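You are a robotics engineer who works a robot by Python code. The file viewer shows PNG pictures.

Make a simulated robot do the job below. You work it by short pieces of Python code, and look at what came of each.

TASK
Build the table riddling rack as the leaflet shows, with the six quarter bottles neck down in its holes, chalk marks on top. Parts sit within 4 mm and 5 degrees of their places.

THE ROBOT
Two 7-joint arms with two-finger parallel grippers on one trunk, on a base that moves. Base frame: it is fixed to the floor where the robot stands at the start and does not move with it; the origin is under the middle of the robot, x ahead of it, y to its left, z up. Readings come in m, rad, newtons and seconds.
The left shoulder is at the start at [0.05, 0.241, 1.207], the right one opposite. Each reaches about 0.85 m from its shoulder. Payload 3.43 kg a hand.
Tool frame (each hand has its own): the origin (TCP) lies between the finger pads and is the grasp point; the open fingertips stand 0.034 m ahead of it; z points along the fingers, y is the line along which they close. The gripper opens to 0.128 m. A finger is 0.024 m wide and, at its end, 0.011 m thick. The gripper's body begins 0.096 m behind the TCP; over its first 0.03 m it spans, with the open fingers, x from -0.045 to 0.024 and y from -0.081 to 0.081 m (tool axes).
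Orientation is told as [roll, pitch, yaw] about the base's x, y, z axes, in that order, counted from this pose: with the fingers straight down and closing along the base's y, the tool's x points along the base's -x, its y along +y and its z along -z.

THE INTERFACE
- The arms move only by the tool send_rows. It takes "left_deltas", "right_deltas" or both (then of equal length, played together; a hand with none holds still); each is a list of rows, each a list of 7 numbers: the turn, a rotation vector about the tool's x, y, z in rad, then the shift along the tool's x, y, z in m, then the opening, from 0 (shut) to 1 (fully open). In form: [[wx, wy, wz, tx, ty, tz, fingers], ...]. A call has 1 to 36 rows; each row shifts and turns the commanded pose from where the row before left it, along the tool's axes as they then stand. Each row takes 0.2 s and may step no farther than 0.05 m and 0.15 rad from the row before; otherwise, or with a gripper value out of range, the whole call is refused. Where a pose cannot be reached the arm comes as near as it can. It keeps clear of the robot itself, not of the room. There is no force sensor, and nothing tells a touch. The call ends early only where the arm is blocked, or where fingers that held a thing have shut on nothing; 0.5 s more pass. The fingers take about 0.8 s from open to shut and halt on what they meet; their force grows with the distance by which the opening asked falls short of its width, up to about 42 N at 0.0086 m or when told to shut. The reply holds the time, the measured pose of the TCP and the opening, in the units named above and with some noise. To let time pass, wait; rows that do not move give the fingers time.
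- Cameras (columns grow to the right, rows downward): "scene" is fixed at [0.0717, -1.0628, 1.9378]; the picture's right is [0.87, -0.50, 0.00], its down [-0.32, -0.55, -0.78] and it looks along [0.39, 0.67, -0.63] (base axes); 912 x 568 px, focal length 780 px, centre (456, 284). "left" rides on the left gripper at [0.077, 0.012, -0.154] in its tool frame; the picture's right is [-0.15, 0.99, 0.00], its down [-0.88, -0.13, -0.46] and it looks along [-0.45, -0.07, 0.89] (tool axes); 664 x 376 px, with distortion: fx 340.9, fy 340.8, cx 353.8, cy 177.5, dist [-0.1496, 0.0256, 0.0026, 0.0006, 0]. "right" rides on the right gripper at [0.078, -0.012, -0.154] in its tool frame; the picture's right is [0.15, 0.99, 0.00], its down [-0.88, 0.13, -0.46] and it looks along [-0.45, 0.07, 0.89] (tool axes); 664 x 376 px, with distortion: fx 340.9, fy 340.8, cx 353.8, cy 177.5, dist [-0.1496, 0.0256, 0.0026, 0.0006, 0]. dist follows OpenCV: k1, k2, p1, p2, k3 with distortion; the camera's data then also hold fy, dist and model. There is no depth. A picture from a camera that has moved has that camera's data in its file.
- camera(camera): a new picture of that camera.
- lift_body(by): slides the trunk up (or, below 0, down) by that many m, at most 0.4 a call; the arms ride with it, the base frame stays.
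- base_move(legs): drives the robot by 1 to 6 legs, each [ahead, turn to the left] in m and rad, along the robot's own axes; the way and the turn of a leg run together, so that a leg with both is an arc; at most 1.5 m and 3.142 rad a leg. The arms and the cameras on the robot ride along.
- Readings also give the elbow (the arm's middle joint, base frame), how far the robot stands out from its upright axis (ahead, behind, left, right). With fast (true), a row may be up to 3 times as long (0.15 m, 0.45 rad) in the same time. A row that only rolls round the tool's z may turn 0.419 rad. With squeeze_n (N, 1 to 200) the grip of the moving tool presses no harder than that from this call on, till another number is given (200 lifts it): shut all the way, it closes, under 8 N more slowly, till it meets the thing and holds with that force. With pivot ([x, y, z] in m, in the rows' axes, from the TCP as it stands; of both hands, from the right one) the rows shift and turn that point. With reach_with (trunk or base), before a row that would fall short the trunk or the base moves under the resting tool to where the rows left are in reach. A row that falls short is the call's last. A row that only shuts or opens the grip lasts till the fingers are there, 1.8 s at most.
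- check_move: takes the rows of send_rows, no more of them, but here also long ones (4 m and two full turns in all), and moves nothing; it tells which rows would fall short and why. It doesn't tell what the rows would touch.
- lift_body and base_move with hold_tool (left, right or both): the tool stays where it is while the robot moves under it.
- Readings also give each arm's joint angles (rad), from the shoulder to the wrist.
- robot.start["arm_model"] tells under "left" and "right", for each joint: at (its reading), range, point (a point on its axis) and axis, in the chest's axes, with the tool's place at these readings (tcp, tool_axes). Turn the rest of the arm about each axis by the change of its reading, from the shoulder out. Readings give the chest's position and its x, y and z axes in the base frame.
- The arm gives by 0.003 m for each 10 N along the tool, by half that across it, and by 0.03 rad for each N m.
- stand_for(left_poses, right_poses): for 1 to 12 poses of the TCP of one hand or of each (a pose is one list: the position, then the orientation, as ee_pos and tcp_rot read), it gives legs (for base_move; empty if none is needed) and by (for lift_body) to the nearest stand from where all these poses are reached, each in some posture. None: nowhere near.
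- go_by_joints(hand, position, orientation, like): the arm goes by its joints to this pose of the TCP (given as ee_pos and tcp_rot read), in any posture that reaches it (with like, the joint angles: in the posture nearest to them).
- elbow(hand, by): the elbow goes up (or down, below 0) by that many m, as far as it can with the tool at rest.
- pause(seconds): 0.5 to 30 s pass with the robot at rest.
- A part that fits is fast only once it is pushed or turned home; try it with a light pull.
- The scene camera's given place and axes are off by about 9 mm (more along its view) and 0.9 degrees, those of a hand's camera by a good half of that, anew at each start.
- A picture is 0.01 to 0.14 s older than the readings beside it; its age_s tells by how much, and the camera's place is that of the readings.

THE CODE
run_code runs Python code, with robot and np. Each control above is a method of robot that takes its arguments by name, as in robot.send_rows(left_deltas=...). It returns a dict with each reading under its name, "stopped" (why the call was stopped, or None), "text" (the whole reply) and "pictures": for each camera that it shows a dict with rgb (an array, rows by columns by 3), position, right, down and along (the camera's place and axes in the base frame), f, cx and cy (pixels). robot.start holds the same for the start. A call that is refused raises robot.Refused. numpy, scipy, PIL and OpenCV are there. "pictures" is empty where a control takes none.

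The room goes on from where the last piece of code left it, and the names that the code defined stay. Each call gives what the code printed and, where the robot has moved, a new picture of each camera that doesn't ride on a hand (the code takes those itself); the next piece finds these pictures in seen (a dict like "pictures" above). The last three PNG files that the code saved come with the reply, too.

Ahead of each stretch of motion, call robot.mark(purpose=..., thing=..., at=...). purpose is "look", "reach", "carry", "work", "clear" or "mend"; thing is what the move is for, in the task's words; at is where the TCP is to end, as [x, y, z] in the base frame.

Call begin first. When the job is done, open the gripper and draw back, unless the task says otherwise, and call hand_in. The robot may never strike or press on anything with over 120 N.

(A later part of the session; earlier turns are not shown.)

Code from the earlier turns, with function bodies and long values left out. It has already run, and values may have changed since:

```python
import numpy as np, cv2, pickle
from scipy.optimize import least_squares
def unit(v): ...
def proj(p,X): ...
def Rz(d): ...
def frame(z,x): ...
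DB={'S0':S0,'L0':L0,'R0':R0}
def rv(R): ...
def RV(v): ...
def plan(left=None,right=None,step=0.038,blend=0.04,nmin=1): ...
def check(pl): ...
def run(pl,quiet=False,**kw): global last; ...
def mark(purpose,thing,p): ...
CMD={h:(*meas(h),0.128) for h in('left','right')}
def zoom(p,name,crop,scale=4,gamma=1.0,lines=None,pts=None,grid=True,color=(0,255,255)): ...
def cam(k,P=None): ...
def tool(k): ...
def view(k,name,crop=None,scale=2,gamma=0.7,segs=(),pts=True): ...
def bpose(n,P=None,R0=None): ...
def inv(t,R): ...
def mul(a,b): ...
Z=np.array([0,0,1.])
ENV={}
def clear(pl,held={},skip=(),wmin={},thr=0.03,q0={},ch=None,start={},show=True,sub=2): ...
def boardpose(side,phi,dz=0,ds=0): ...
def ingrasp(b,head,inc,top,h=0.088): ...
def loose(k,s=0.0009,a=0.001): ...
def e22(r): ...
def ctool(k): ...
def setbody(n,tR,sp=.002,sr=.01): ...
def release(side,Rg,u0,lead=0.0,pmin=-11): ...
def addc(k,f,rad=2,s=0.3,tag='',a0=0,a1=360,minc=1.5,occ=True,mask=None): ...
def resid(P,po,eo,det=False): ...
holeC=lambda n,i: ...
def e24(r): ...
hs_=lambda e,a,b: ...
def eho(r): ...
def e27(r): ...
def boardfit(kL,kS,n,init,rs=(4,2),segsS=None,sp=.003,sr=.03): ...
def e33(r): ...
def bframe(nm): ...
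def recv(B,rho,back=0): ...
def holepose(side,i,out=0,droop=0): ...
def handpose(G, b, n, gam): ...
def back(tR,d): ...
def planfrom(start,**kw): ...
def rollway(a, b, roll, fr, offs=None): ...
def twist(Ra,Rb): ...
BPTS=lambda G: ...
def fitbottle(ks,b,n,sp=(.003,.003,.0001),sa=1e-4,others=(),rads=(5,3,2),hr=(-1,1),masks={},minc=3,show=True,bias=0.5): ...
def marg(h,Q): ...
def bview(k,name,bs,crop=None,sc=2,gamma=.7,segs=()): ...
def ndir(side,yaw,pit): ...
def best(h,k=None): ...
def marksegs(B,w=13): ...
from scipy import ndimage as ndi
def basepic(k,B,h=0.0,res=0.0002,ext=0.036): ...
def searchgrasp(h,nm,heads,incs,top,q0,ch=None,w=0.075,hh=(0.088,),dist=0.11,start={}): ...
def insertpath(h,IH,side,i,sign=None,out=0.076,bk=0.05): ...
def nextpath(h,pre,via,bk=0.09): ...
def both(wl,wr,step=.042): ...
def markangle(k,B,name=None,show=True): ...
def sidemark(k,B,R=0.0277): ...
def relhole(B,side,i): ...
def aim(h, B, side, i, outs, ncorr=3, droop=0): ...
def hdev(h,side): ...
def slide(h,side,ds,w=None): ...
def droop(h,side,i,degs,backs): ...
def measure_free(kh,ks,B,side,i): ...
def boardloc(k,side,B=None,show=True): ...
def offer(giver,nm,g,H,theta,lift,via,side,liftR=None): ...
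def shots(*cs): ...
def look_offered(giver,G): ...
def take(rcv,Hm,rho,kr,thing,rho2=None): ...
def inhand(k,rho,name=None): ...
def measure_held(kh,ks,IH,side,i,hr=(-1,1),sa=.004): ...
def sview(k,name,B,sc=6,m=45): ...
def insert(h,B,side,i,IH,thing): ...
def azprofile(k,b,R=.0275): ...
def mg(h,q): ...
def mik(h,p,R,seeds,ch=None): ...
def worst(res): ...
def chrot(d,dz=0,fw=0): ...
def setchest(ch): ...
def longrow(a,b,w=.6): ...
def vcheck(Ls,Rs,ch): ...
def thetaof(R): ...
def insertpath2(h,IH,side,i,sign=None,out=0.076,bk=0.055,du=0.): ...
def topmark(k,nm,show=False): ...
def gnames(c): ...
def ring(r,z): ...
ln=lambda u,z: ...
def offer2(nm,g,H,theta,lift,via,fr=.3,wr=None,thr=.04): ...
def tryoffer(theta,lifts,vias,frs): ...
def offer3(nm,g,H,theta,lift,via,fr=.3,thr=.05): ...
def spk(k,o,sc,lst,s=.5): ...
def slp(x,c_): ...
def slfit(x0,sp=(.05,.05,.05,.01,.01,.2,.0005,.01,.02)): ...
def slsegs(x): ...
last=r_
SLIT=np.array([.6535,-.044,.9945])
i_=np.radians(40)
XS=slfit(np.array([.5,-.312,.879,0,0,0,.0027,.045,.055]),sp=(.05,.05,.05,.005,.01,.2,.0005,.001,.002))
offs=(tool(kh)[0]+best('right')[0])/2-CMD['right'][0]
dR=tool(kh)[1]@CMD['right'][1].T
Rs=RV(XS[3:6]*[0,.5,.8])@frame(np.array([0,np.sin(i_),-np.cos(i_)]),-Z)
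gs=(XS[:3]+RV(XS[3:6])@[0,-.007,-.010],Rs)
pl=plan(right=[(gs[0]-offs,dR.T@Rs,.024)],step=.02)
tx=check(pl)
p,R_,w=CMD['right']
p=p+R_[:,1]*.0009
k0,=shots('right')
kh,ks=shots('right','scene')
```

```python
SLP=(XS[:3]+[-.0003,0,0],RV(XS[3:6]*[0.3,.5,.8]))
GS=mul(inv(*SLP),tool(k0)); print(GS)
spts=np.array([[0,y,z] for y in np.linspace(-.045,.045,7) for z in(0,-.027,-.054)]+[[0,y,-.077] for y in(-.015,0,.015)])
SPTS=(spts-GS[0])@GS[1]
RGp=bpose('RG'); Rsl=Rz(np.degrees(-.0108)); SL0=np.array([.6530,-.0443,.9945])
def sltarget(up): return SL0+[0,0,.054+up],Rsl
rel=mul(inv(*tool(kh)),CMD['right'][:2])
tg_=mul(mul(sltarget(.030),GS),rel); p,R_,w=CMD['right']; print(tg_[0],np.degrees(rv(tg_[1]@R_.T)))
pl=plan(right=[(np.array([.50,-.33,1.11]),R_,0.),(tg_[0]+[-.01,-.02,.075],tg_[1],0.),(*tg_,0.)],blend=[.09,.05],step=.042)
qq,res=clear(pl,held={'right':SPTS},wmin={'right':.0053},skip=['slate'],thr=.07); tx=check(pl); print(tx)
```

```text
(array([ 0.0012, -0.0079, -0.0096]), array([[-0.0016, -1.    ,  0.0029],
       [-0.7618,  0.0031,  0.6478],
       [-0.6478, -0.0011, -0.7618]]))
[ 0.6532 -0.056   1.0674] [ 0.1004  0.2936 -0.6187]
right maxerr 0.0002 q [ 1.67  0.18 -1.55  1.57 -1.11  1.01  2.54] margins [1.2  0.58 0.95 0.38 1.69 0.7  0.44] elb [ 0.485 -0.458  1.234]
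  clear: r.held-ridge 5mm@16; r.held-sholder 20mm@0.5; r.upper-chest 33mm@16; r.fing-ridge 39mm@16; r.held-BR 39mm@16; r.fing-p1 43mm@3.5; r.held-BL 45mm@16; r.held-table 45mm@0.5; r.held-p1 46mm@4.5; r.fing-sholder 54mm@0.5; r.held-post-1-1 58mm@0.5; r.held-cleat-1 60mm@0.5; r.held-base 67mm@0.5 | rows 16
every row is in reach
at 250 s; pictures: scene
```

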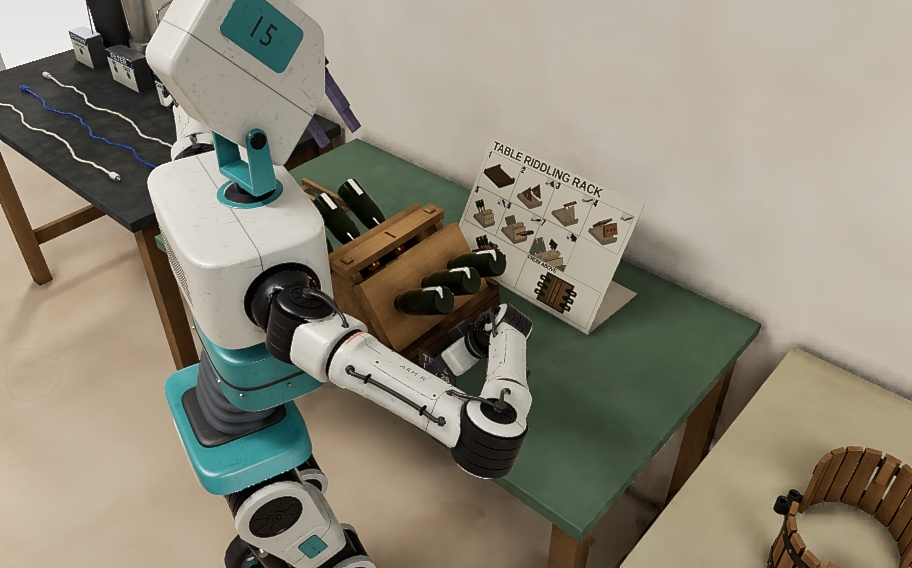

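```python
ENV.pop('slate')
tg_=mul(mul(sltarget(.032),GS),rel)
pl=plan(right=[(np.array([.50,-.33,1.11]),R_,0.),(tg_[0]+[-.01,-.02,.07],tg_[1],0.),(*tg_,0.)],blend=[.09,.05],step=.042)
assert 'every row' in check(pl); run(pl)
kh,kl,ks=shots('right','left','scene')
for k_,nm_,m,sc in((kh,'a.png',60,8),(kl,'b.png',60,8),(ks,'c.png',40,12)):
    c=proj(cam(k_),SL0+[0,0,.03]).astype(int); o=(c[0]-m,max(0,c[1]-m)); print(k_,o,sc); zoom(DB[k_],nm_,(o[0],o[1],o[0]+2*m,o[1]+2*m),sc,.6)
```

```text
right p [ 0.6559 -0.0547  1.0702] err mm [2.7 1.3 0.8] rot deg [0.27 0.08 0.02] w 0.0053 
   q [1.686, 0.173, -1.564, 1.55, -1.077, 1.002, 2.524] elb [ 0.4847 -0.4557  1.2416]
  t 253.5 chest [ 0.2382 -0.0796  1.2042] stopped None
R91 (np.int64(308), np.int64(49)) 8
L91 (np.int64(308), np.int64(19)) 8
S91 (np.int64(349), np.int64(183)) 12
at 253 s; pictures: scene, a.png, b.png, c.png
```

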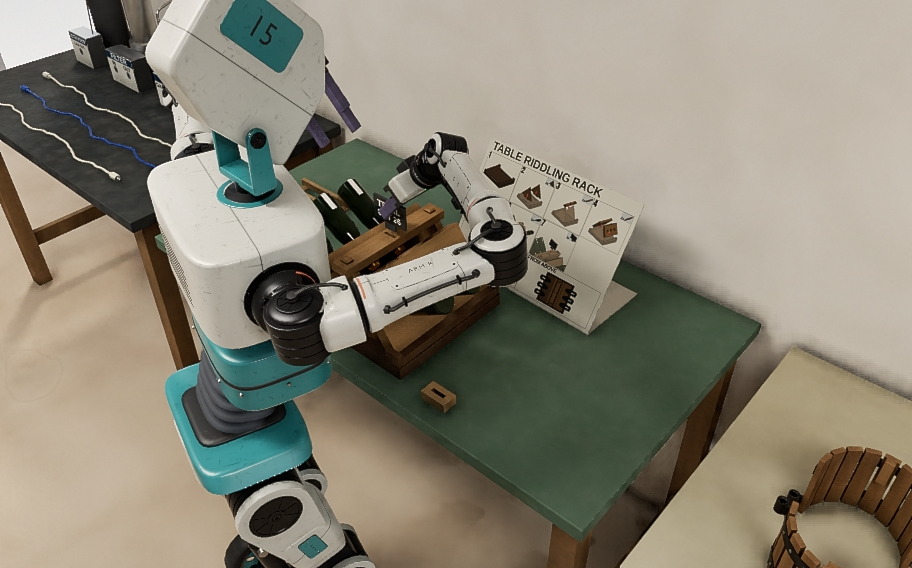

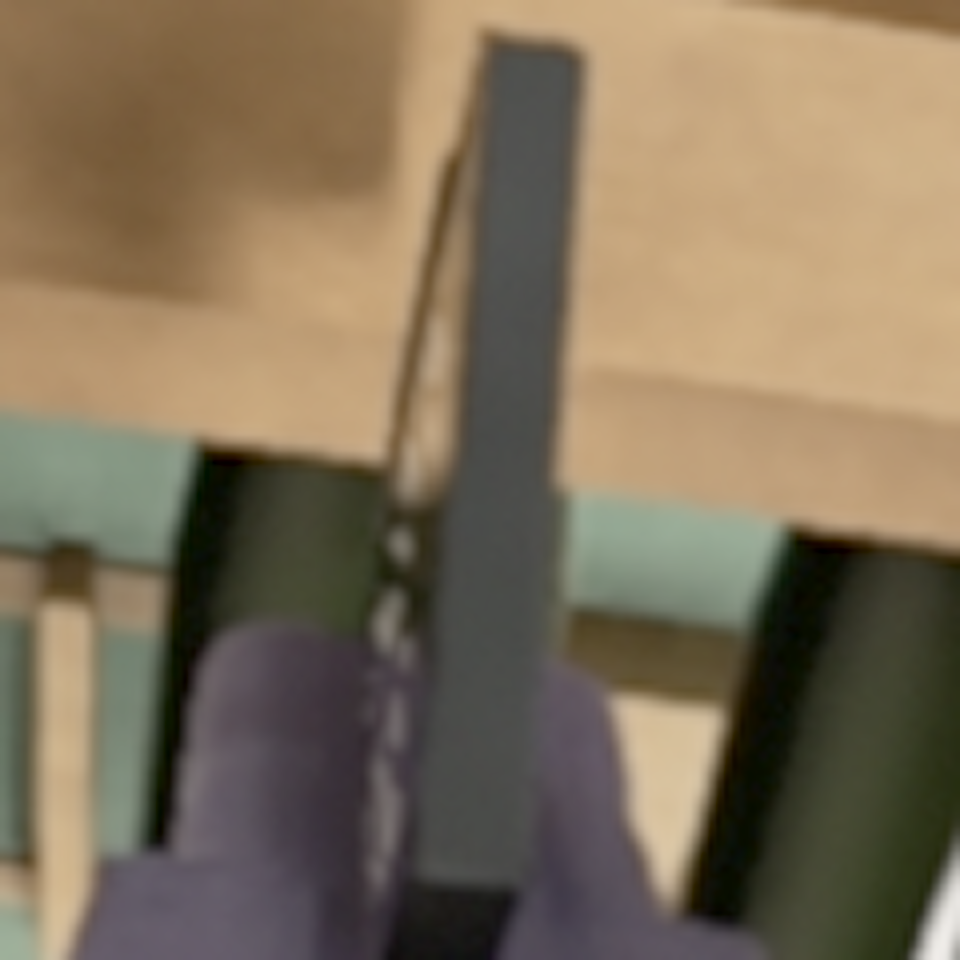

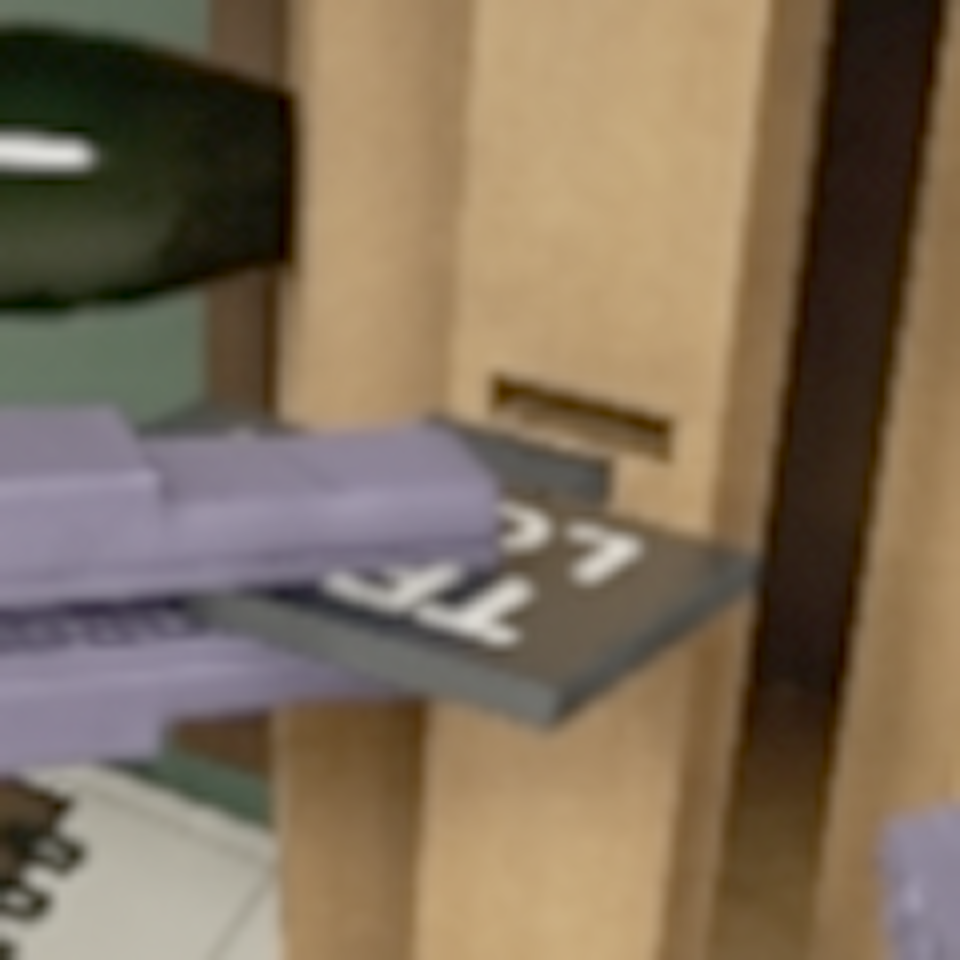

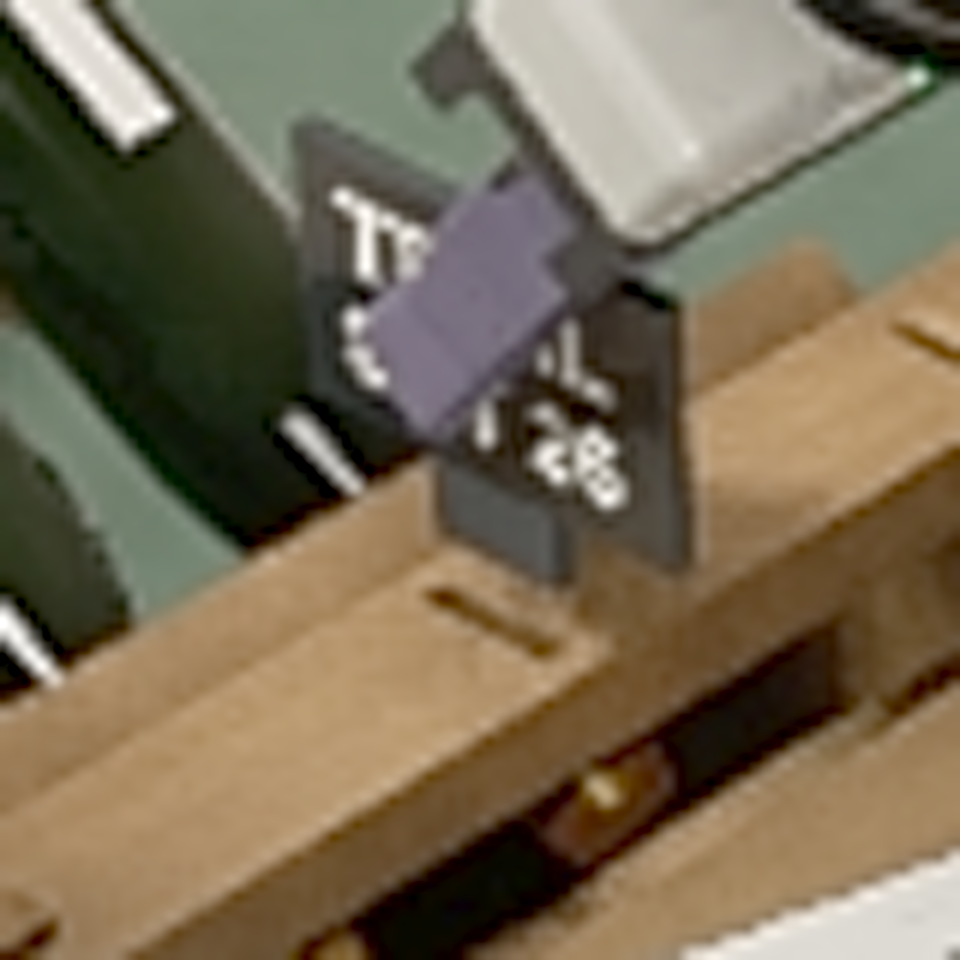

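```python
def avgshot(k,n=5):
    ims=[DB[k]['rgb'].astype(float)]+[robot.camera(camera=DB[k]['cam'])['pictures'][DB[k]['cam']]['rgb'].astype(float) for _ in range(n)]
    DB[k]['avg']=np.mean(ims,0)
for k_ in(kl,ks,kh): avgshot(k_)
# x: slate p(3) r(3), slit p(3) yaw, st, sw, sh, tw, tl, kw, kl, cam offsets L(2) S(2) R(2)
def SP(x,a,b,c):  # c: 0 top, 1 shoulder, 2 tongue root, 3 tongue end
    return x[:3]+RV(x[3:6])@np.array([a*x[10],b*(x[11] if c<2 else x[13]),-[0,x[12],x[12],x[12]+x[14]][c]])
def KP(x,a,b): return x[6:9]+RV([0.002,0,x[9]])@np.array([a*x[15],b*x[16],0])
def PT(x,d): return SP(x,*d) if len(d)==3 else KP(x,*d)
def PJ(x,k,X): j=17+2*'LSR'.index(k[0]); return proj(CAMS[k],X)+x[j:j+2]
OBS=[]
def ob_(k,o,sc,lst,s):
    for d,uv in lst: OBS.append((k,d,np.array(o)+np.array(uv)/sc,s))
ob_(kl,(308,19),8,[((-1,-1),(493,370)),((-1,1),(673,418)),((1,1),(670,462)),((1,-1),(488,413)),((-1,1,0),(556,685)),((1,1,0),(552,735)),((-1,1,1),(758,555)),((-1,1,3),(614,462)),((-1,-1,3),(428,412)),((-1,-1,1),(212,405))],.4)
ob_(ks,(349,183),12,[((1,1),(440,583)),((-1,1),(417,598)),((1,-1),(562,645)),((-1,-1),(540,662)),((-1,1,0),(292,130)),((1,1,0),(315,115)),((1,-1,0),(683,298)),((-1,-1,1),(672,578)),((1,-1,1),(695,562)),((-1,-1,3),(555,592)),((1,-1,3),(578,578)),((-1,1,3),(440,532))],.35)
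ob_(kh,(308,49),8,[((1,-1,1),(490,35)),((-1,-1,1),(585,45)),((1,-1,0),(412,878)),((-1,-1,0),(525,890))],.5)
CAMS={k_:cam(k_) for k_ in(kl,ks,kh)}
P0=mul(tool(kh),inv(*GS))
x0=np.r_[P0[0],rv(P0[1]),SL0,-.0108,.0027,.045,.054,.015,.02,.0034,.0154,np.zeros(6)]
sp_=np.r_[[.002]*3,.01,.006,.006,.001,.001,.0007,.005,.0002,.0004,.001,.001,.005,.0003,.0003,[1.2]*2,[.7]*2,[2.5]*2]
def fitp(x0,sp_,xs=None,ed=()):
    def f(x):
        r=[(PJ(x,k,PT(x,d))-uv)/s for k,d,uv,s in OBS]
        for k,d1,d2,uv,s in ed:
            a,b=PJ(x,k,PT(x,d1)),PJ(x,k,PT(x,d2)); t_=unit(b-a); r.append((uv-a)@np.array([-t_[1],t_[0]])/s)
        return np.r_[np.concatenate(r),(x-x0)/sp_]
    r=least_squares(f,x0 if xs is None else xs,x_scale=sp_); x=r.x; C=np.linalg.inv(r.jac.T@r.jac)
    g_=lambda x:SP(x,0,0,3)-x[6:9]; J=np.stack([(g_(x+1e-6*np.eye(len(x))[i])-g_(x))/1e-6 for i in range(len(x))],1)
    print('tip-slit mm',(g_(x)*1e3).round(2),'sd',(np.sqrt(np.diag(J@C@J.T))*1e3).round(2),'rot deg',np.degrees(x[3:6]-[0,0,x[9]]).round(2),'dims',(x[10:17]*1e3).round(1),'cam',x[17:].round(1),'rms %.2f'%np.sqrt(np.mean(r.fun**2)))
    return x
xs=fitp(x0,sp_); print((xs[:3]-P0[0])*1e3,(xs[6:9]-SL0)*1e3)
def xsegs(x):
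    L=[[KP(x,*d) for d in((-1,-1),(-1,1),(1,1),(1,-1),(-1,-1))]]
    for a in(-1,1): L.append([SP(x,a,b,c) for b,c in((-1,0),(1,0),(1,1),(1,2),(1,3),(-1,3),(-1,2),(-1,1),(-1,0))])
    return L
def xview(x,k,nm_,m,sc):
    c=proj(cam(k),SL0+[0,0,.03]).astype(int); o=(c[0]-m,max(0,c[1]-m)); print(k,o,sc)
    d=dict(DB[k]); d['rgb']=DB[k].get('avg',DB[k]['rgb']).round().astype(np.uint8); zoom(d,nm_,(o[0],o[1],o[0]+2*m,o[1]+2*m),sc,.6,[PJ(x,k,np.array(l)) for l in xsegs(x)])
xview(xs,kl,'a.png',60,8); xview(xs,ks,'b.png',40,12); xview(xs,kh,'c.png',90,5)
```

```text
tip-slit mm [ 3.22 -1.98 13.56] sd [0.33 0.32 0.54] rot deg [-0.64 -0.28 -0.01] dims [ 2.8 44.2 54.9 14.9 15.5  3.3 15.2] cam [-0.4 -0.9 -0.3 -0.2 -1.4  1.2] rms 0.72
[ 0.7383  0.7885 -1.8834] [-0.4149 -0.6266  0.6199]
L91 (np.int64(308), np.int64(19)) 8
S91 (np.int64(349), np.int64(183)) 12
R91 (np.int64(278), np.int64(19)) 5
at 253 s; pictures: a.png, b.png, c.png
```

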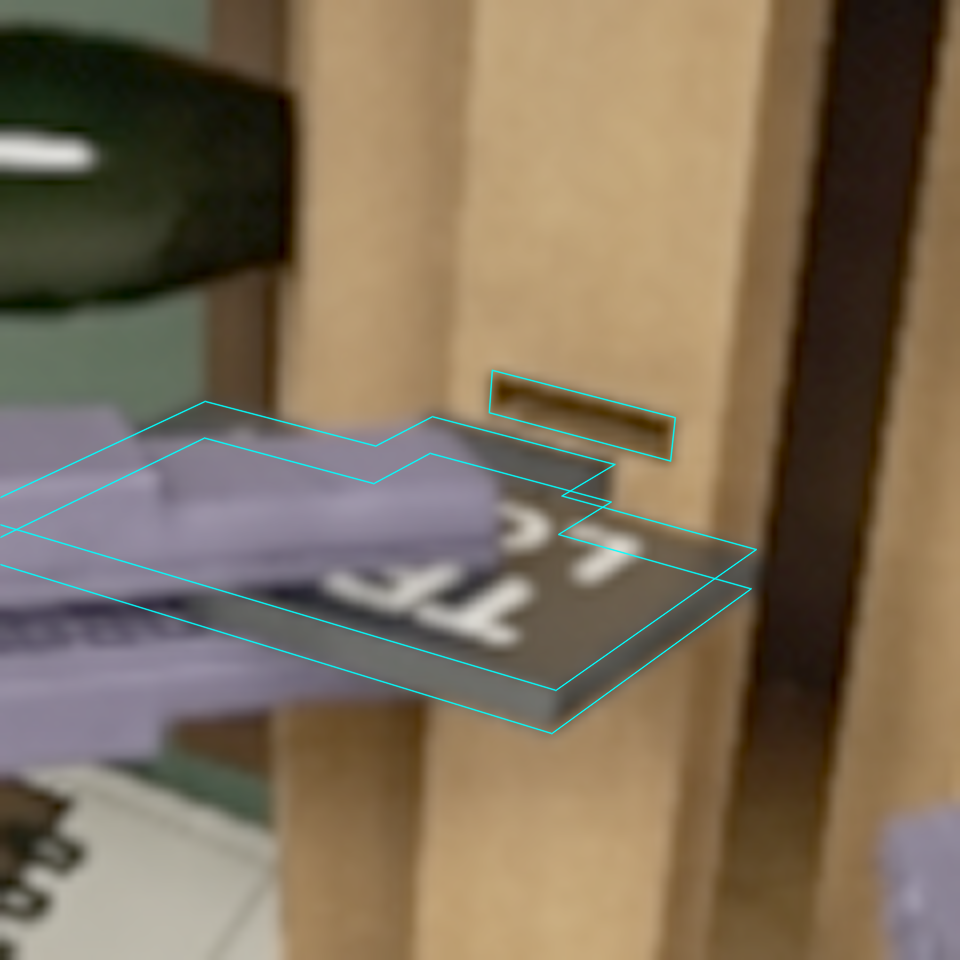

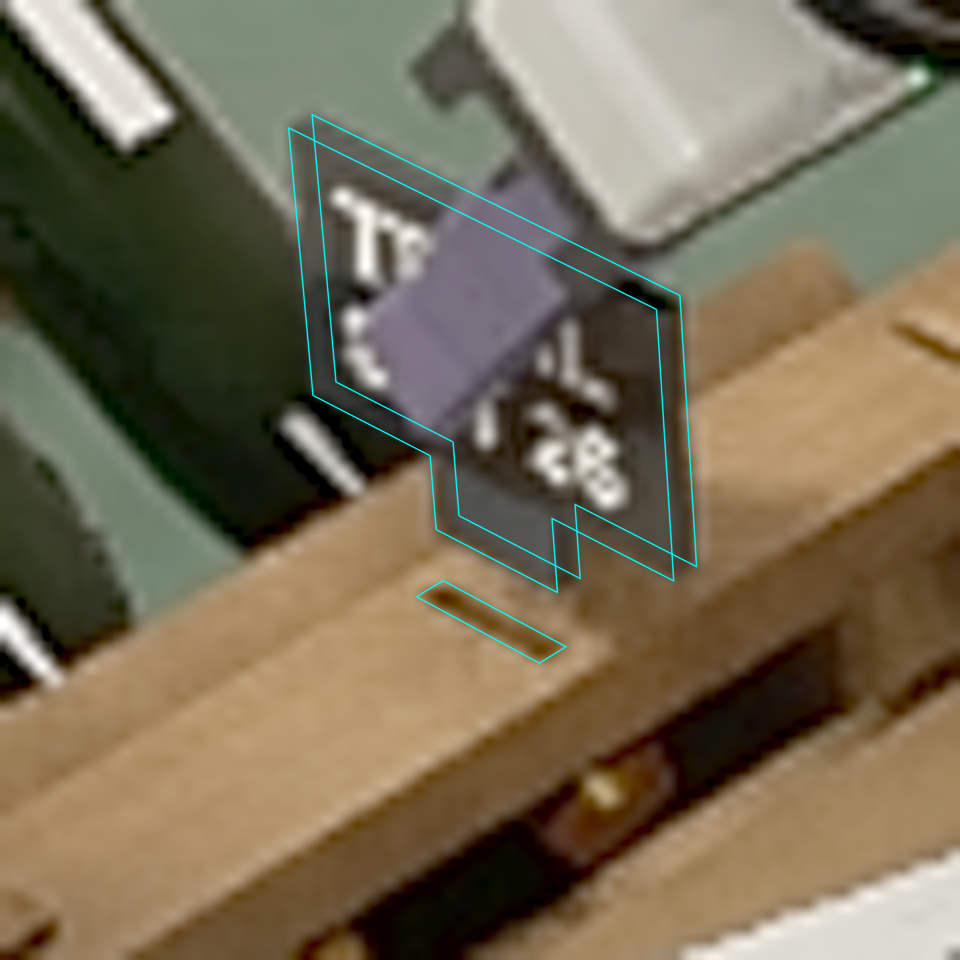

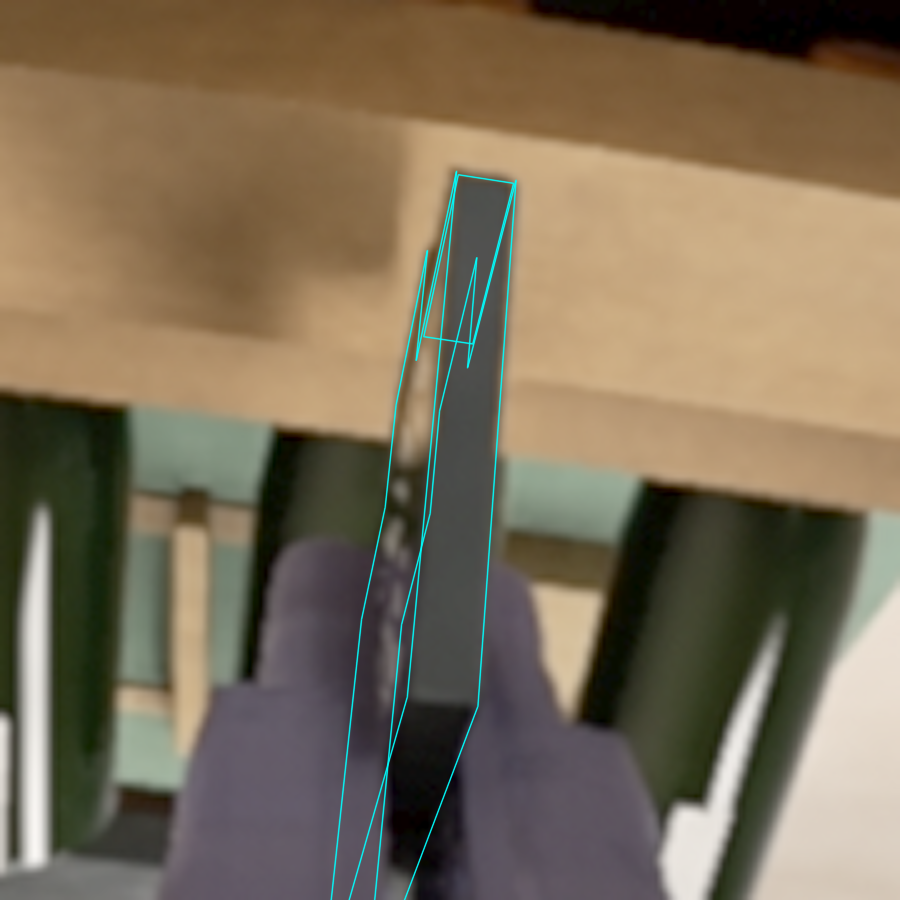

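```python
def tipmove(tip,d,w,fs):
    p,R_,g_=CMD['right']; return [(tip+np.array(d)*f+RV(np.array(w)*f)@(p-tip),RV(np.array(w)*f)@R_,g_) for f in fs]
tip=SP(xs,0,0,3); t0_=best('right')
run({'right':tipmove(tip,[-.0032,.002,-.011],np.radians([.55,.25,0]),(.3,.7,.93,1))})
kh2,kl2,ks2=shots('right','left','scene')
for k_ in(kl2,ks2,kh2): avgshot(k_,3)
print('moved',(mul(best('right'),mul(inv(*t0_),(tip,np.eye(3))))[0]-tip)*1e3)
for k_,nm_,o,m,sc in((kh2,'a.png',(338,40),40,12),(kl2,'b.png',(325,35),45,11),(ks2,'c.png',(359,198),30,16)):
    d=dict(DB[k_]); d['rgb']=DB[k_]['avg'].round().astype(np.uint8); zoom(d,nm_,(o[0],o[1],o[0]+2*m,o[1]+2*m),sc,.7)
```

```text
right p [ 0.6535 -0.0533  1.0598] err mm [3.2 1.2 1.5] rot deg [0.01 0.17 0.08] w 0.0053 
   q [1.667, 0.178, -1.576, 1.566, -1.089, 0.979, 2.524] elb [ 0.4863 -0.4551  1.2336]
  t 254.7 chest [ 0.2382 -0.0796  1.2042] stopped None
moved [ -2.4851   1.4152 -10.2973]
at 255 s; pictures: scene, a.png, b.png, c.png
```

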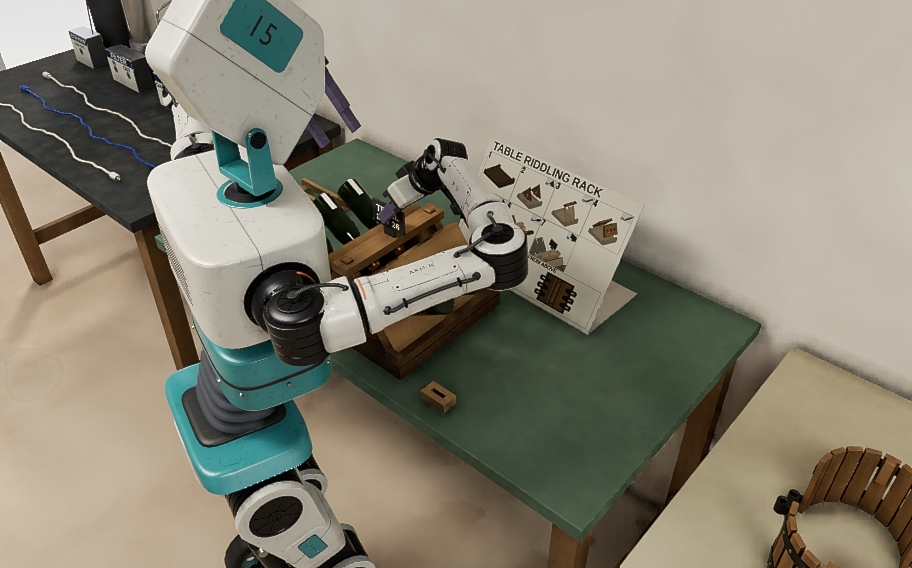

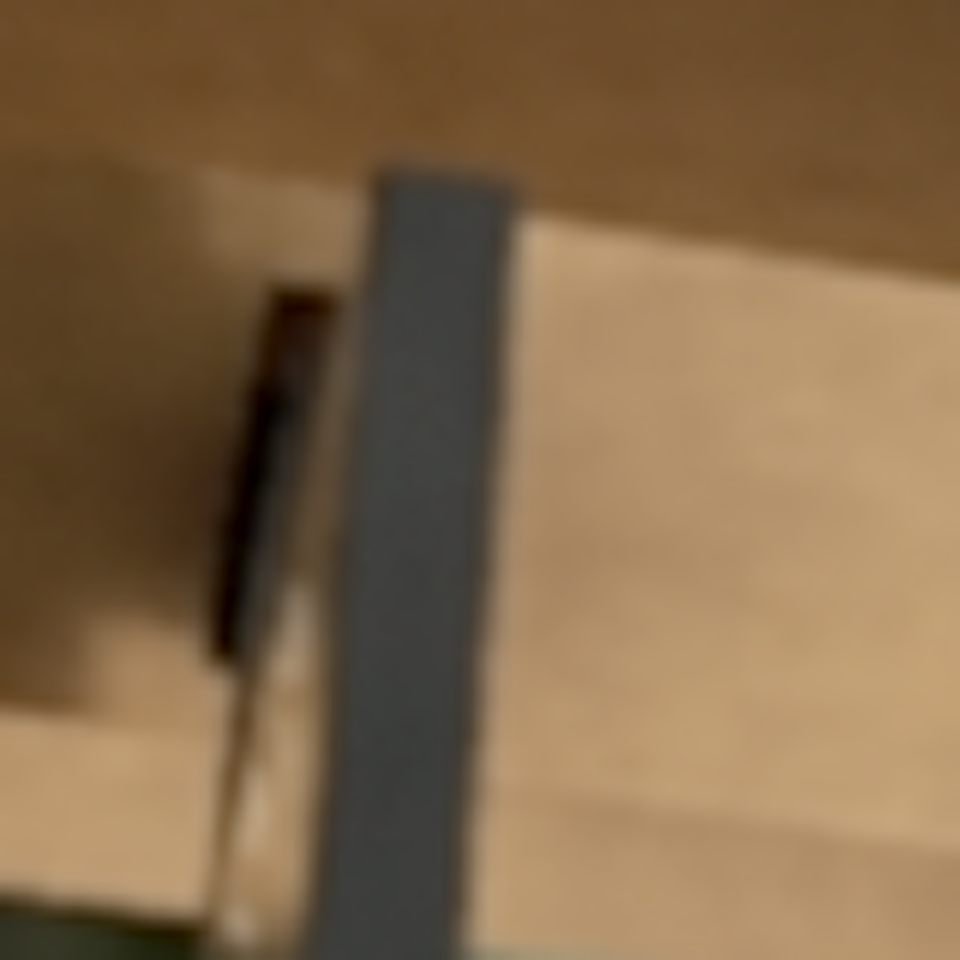

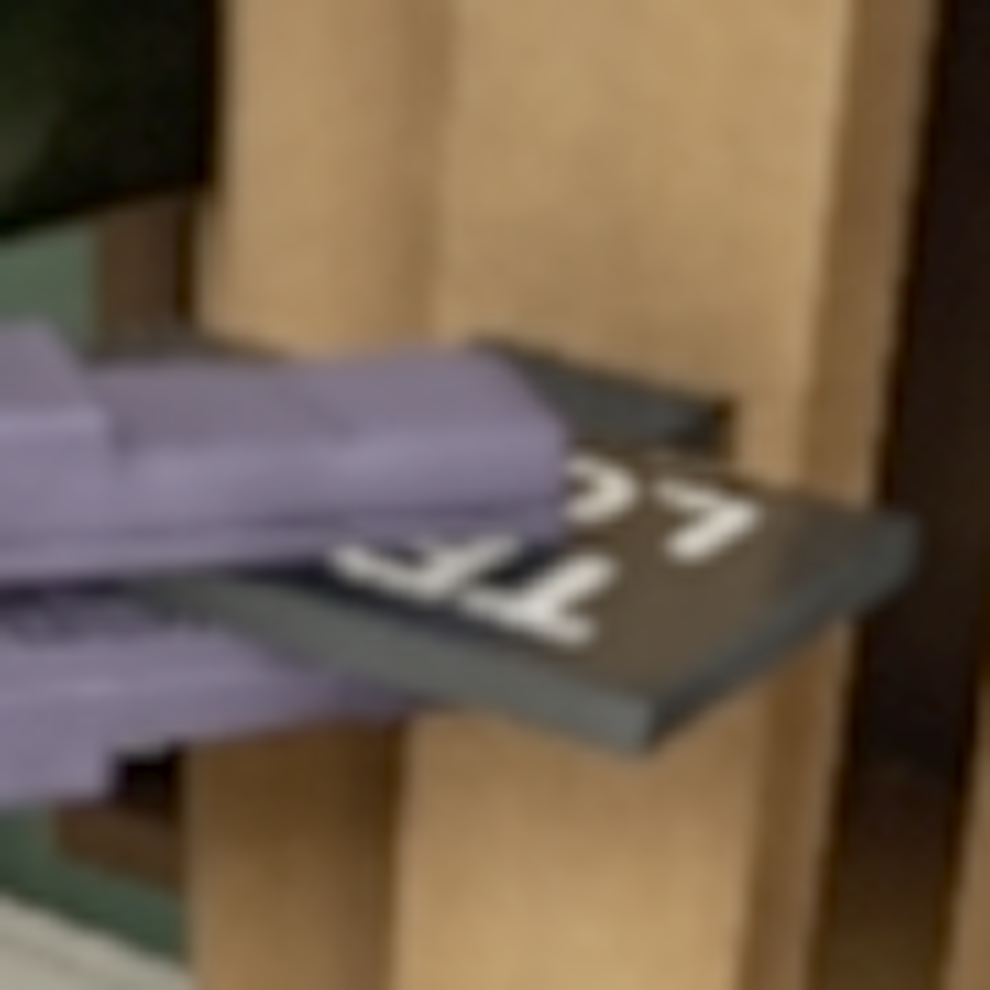

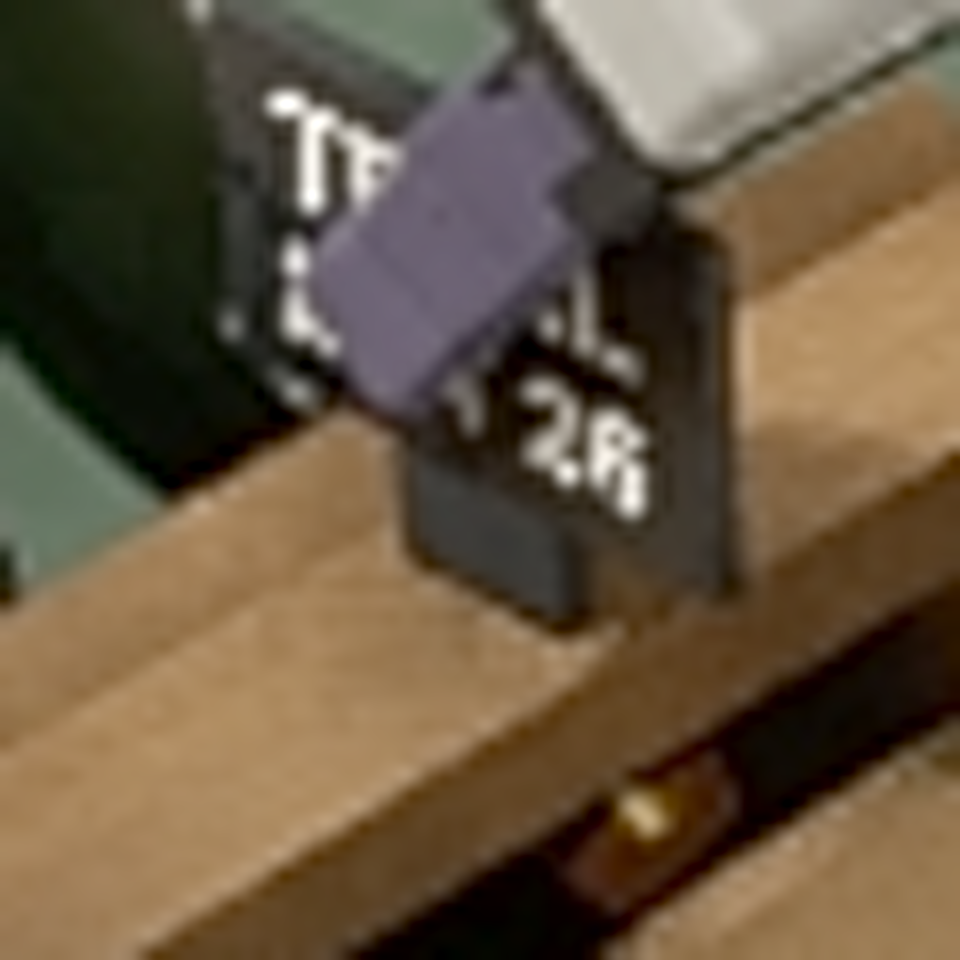

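```python
def track(a,b,box,init=(0,0),mask=None):
    A=DB[a]['avg'].mean(2); Bm=DB[b]['avg'].mean(2); Y,X=np.mgrid[box[1]:box[3],box[0]:box[2]]; t_=A[Y,X].ravel()
    def f(z): v=ndi.map_coordinates(Bm,[Y.ravel()+z[1],X.ravel()+z[0]],order=3); return (v-v.mean())/v.std()-(t_-t_.mean())/t_.std()
    r=least_squares(f,np.array(init,float)+1e-3,diff_step=None); return r.x.round(2),np.sqrt(np.mean(r.fun**2)).round(2)
dl_=track(kl,kl2,(345,140,440,185)); ds_=track(ks,ks2,(325,250,370,280)); print('static drift',dl_,ds_)
OBS1=list(OBS); OBS[:]=[(kl2 if k[0]=='L' else ks2,d,uv+(dl_[0] if k[0]=='L' else 0),s) for k,d,uv,s in OBS1 if len(d)==2]
ob_(kl2,(325,35),11,[((-1,1,0),(655,700)),((1,1,0),(648,765)),((-1,1,1),(920,518)),((-1,1,3),(722,405)),((-1,-1,3),(475,338)),((-1,-1,1),(165,322))],.4)
ob_(ks2,(359,198),16,[((-1,-1,1),(715,607)),((1,-1,1),(745,588)),((1,-1,0),(725,232))],.35)
ob_(kh2,(338,40),12,[((1,-1),(270,285)),((1,1),(208,662)),((1,-1,1),(378,160)),((-1,-1,1),(520,178)),((1,-1,3),(283,400))],.4)
OBS+=[(kh2,d,uv,s) for k,d,uv,s in OBS1 if k==kh and d[2]==0]
CAMS.update({k_:cam(k_) for k_ in(kl2,ks2,kh2)}); CAMS[kl2]=CAMS[kl]
P0=mul(tool(kh2),inv(*GS)); x0b=np.r_[P0[0]+[.0005,.0005,-.001],rv(P0[1]),x0[6:10],xs[10:17],np.zeros(6)]; spb=sp_.copy(); spb[10:17]=[.00015,.0002,.0004,.0002,.0005,.0002,.0002]
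ed=[(ks2,(-1,1,2),(-1,1,3),np.array([[359,198]])+np.array([[400,490]])/16,.3),(ks2,(1,-1,2),(1,-1,3),np.array([[359,198]])+np.array([[586,570]])/16,.3)]
xs2=fitp(x0b,spb,ed=ed); print('moved',(SP(xs2,0,0,3)-xs2[6:9]-SP(xs,0,0,3)+xs[6:9])*1e3)
for k,d,uv,s in OBS: print(k,d,(PJ(xs2,k,PT(xs2,d))-uv).round(1),end='; ')
def xview2(x,k,nm_,o,m,sc):
    d=dict(DB[k]); d['rgb']=DB[k].get('avg',DB[k]['rgb']).round().astype(np.uint8); zoom(d,nm_,(o[0],o[1],o[0]+2*m,o[1]+2*m),sc,.55,[PJ(x,k,np.array(l)) for l in xsegs(x)])
xview2(xs2,kh2,'a.png',(338,40),40,12); xview2(xs2,kl2,'b.png',(325,35),45,11); xview2(xs2,ks2,'c.png',(359,198),30,16)
```

```text
static drift (array([-0.  ,  0.02]), np.float64(0.05)) (array([0.32, 0.83]), np.float64(0.29))
tip-slit mm [-0.83  0.38  5.4 ] sd [0.21 0.27 0.33] rot deg [-0.01  0.13 -0.23] dims [ 2.9 44.5 55.  14.6 13.9  3.3 15.1] cam [-0.2 -1.2 -0.4 -0.3 -4.3  0.8] rms 0.89
moved [-4.0579  2.3517 -8.1513]
L92 (-1, -1) [0.1 0. ]; L92 (-1, 1) [ 0.2 -0.2]; L92 (1, 1) [ 0.1 -0.3]; L92 (1, -1) [ 0.3 -0.1]; S92 (1, 1) [ 0.5 -0.2]; S92 (-1, 1) [ 0.2 -0.1]; S92 (1, -1) [0.5 0.1]; S92 (-1, -1) [0.1 0.1]; L92 (-1, 1, 0) [-0.2  0.4]; L92 (1, 1, 0) [-0.1 -0.1]; L92 (-1, 1, 1) [0.2 0.1]; L92 (-1, 1, 3) [-0.5  0.2]; L92 (-1, -1, 3) [-0.2  0.5]; L92 (-1, -1, 1) [ 0.1 -0.4]; S92 (-1, -1, 1) [-0.2  0.1]; S92 (1, -1, 1) [-0.1  0.1]; S92 (1, -1, 0) [ 0.1 -0.1]; R92 (1, -1) [ 0.5 -0. ]; R92 (1, 1) [-0.5  0.3]; R92 (1, -1, 1) [-0.6  0.2]; R92 (-1, -1, 1) [-0.3  0.6]; R92 (1, -1, 3) [ 0.8 -1. ]; R92 (1, -1, 0) [ 0.  -0.3]; R92 (-1, -1, 0) [0.3 0.1];
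at 255 s; pictures: a.png, b.png, c.png
```

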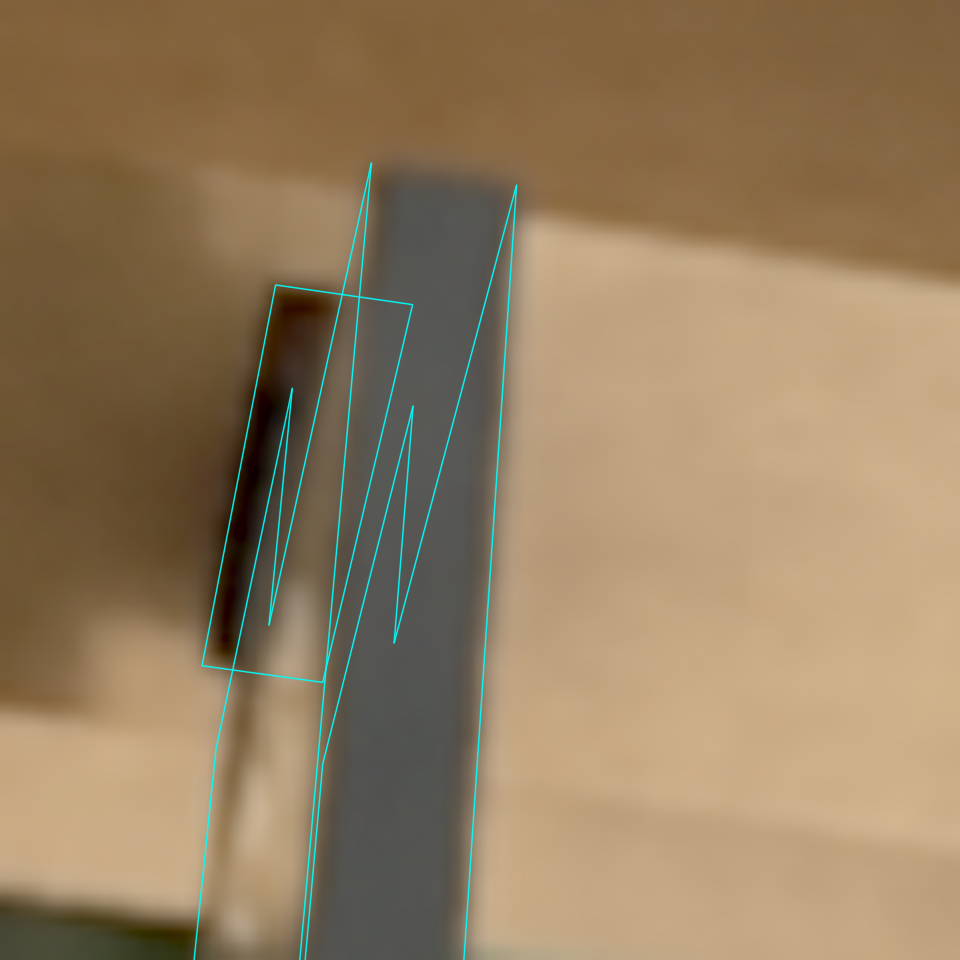

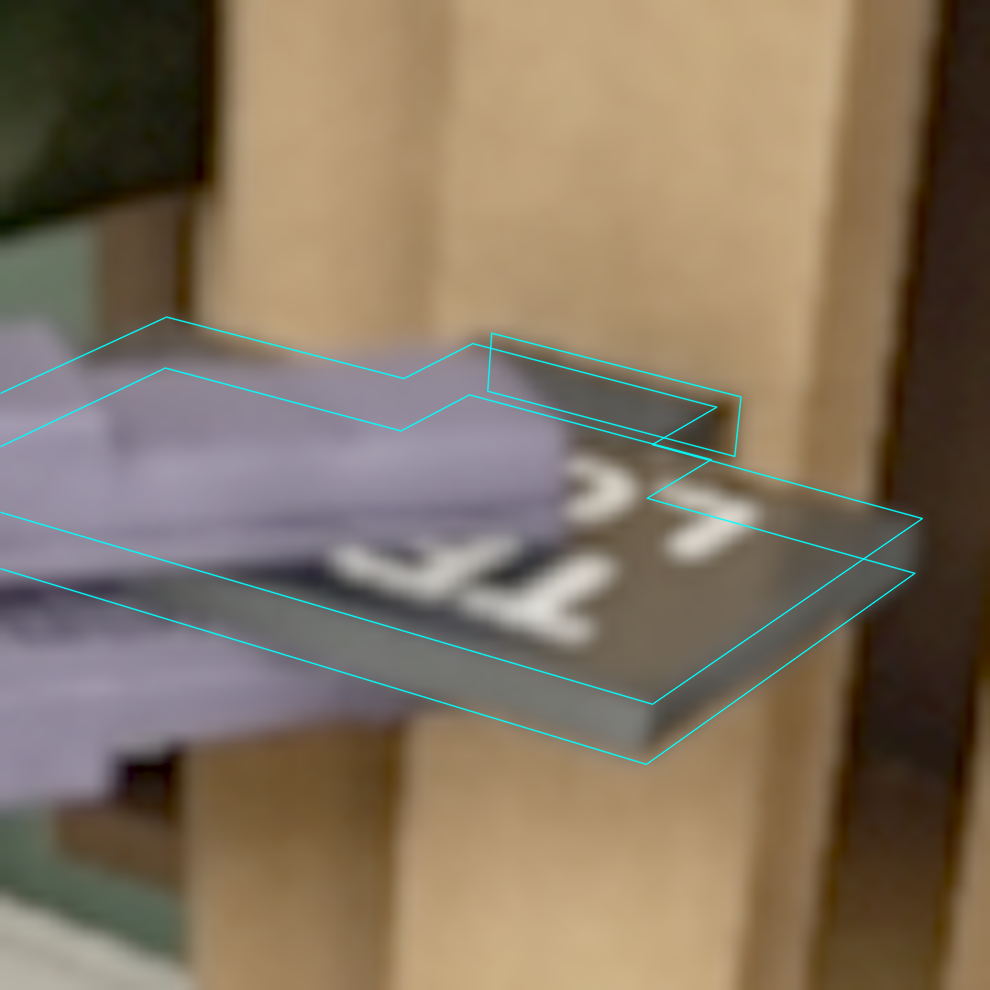

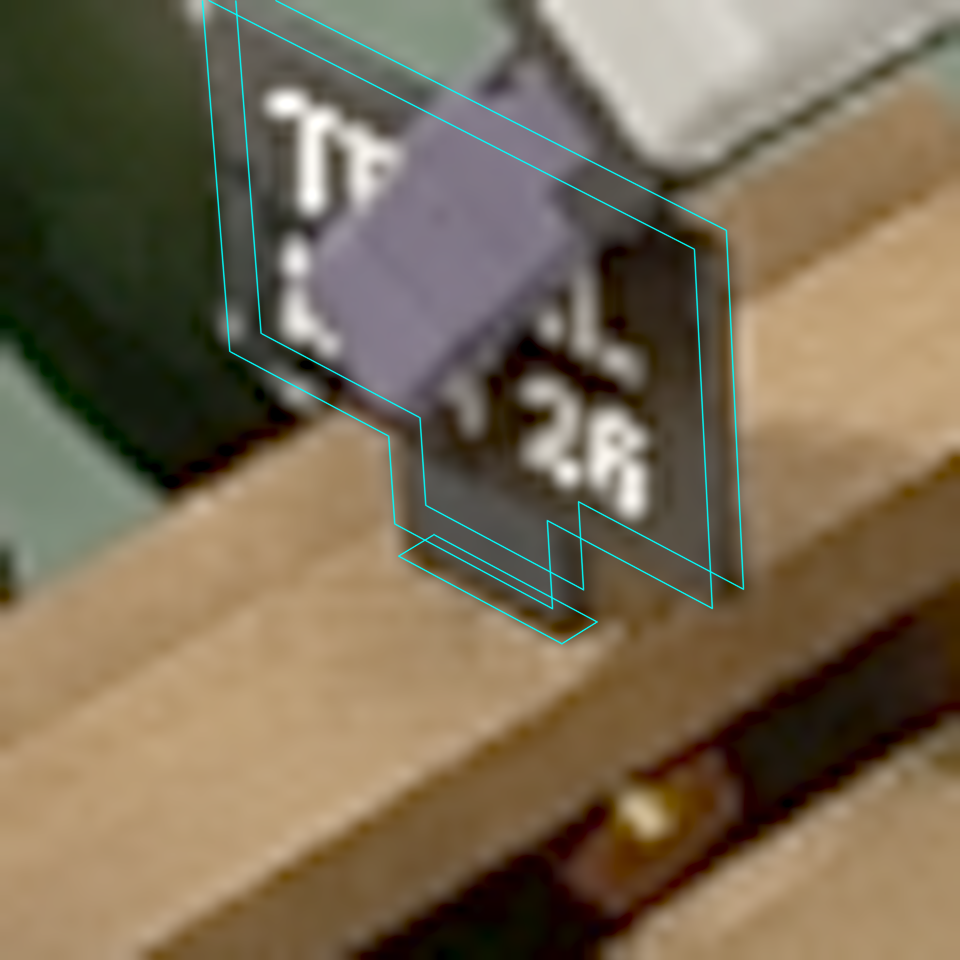

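```python
p,R_,w=CMD['right']; t0_=best('right'); tip=SP(xs2,0,0,3)
run({'right':[(p+[.0006,-.0002,-d],R_,0.) for d in(.0012,.003,.005,.007,.008)]})
kh3,kl3,ks3=shots('right','left','scene')
for k_ in(kl3,ks3,kh3): avgshot(k_,2)
print('moved',(mul(best('right'),mul(inv(*t0_),(tip,np.eye(3))))[0]-tip)*1e3)
xs3=xs2.copy(); xs3[:3]+=[.0006,-.0002,-.008]
CAMS.update({kl3:CAMS[kl],ks3:cam(ks3),kh3:cam(kh3)})
tc=xs2[:3]+[0,.02,-.03]; print('expected',proj(CAMS[kl],tc+[.0006,-.0002,-.008])-proj(CAMS[kl],tc),'seen',track(kl2,kl3,(345,70,396,94),(4,-3)))
d=dict(DB[kh3]); d['rgb']=DB[kh3]['avg'].round().astype(np.uint8); zoom(d,'a.png',(338,40,418,120),12,.55); xview2(xs3,kl3,'b.png',(325,35),45,11); xview2(xs3,ks3,'c.png',(359,198),30,16)
```

```text
right p [ 0.6533 -0.054   1.0514] err mm [2.4 0.7 1.1] rot deg [ 0.3   0.3  -0.03] w 0.0053 
   q [1.649, 0.18, -1.585, 1.564, -1.094, 0.969, 2.513] elb [ 0.4863 -0.4597  1.2267]
  t 256.4 chest [ 0.2382 -0.0795  1.2042] stopped None
moved [-0.6484 -0.343  -9.7894]
expected [ 3.4922 -1.7611] seen (array([ 3.76, -1.78]), np.float64(0.39))
at 256 s; pictures: scene, a.png, b.png, c.png
```

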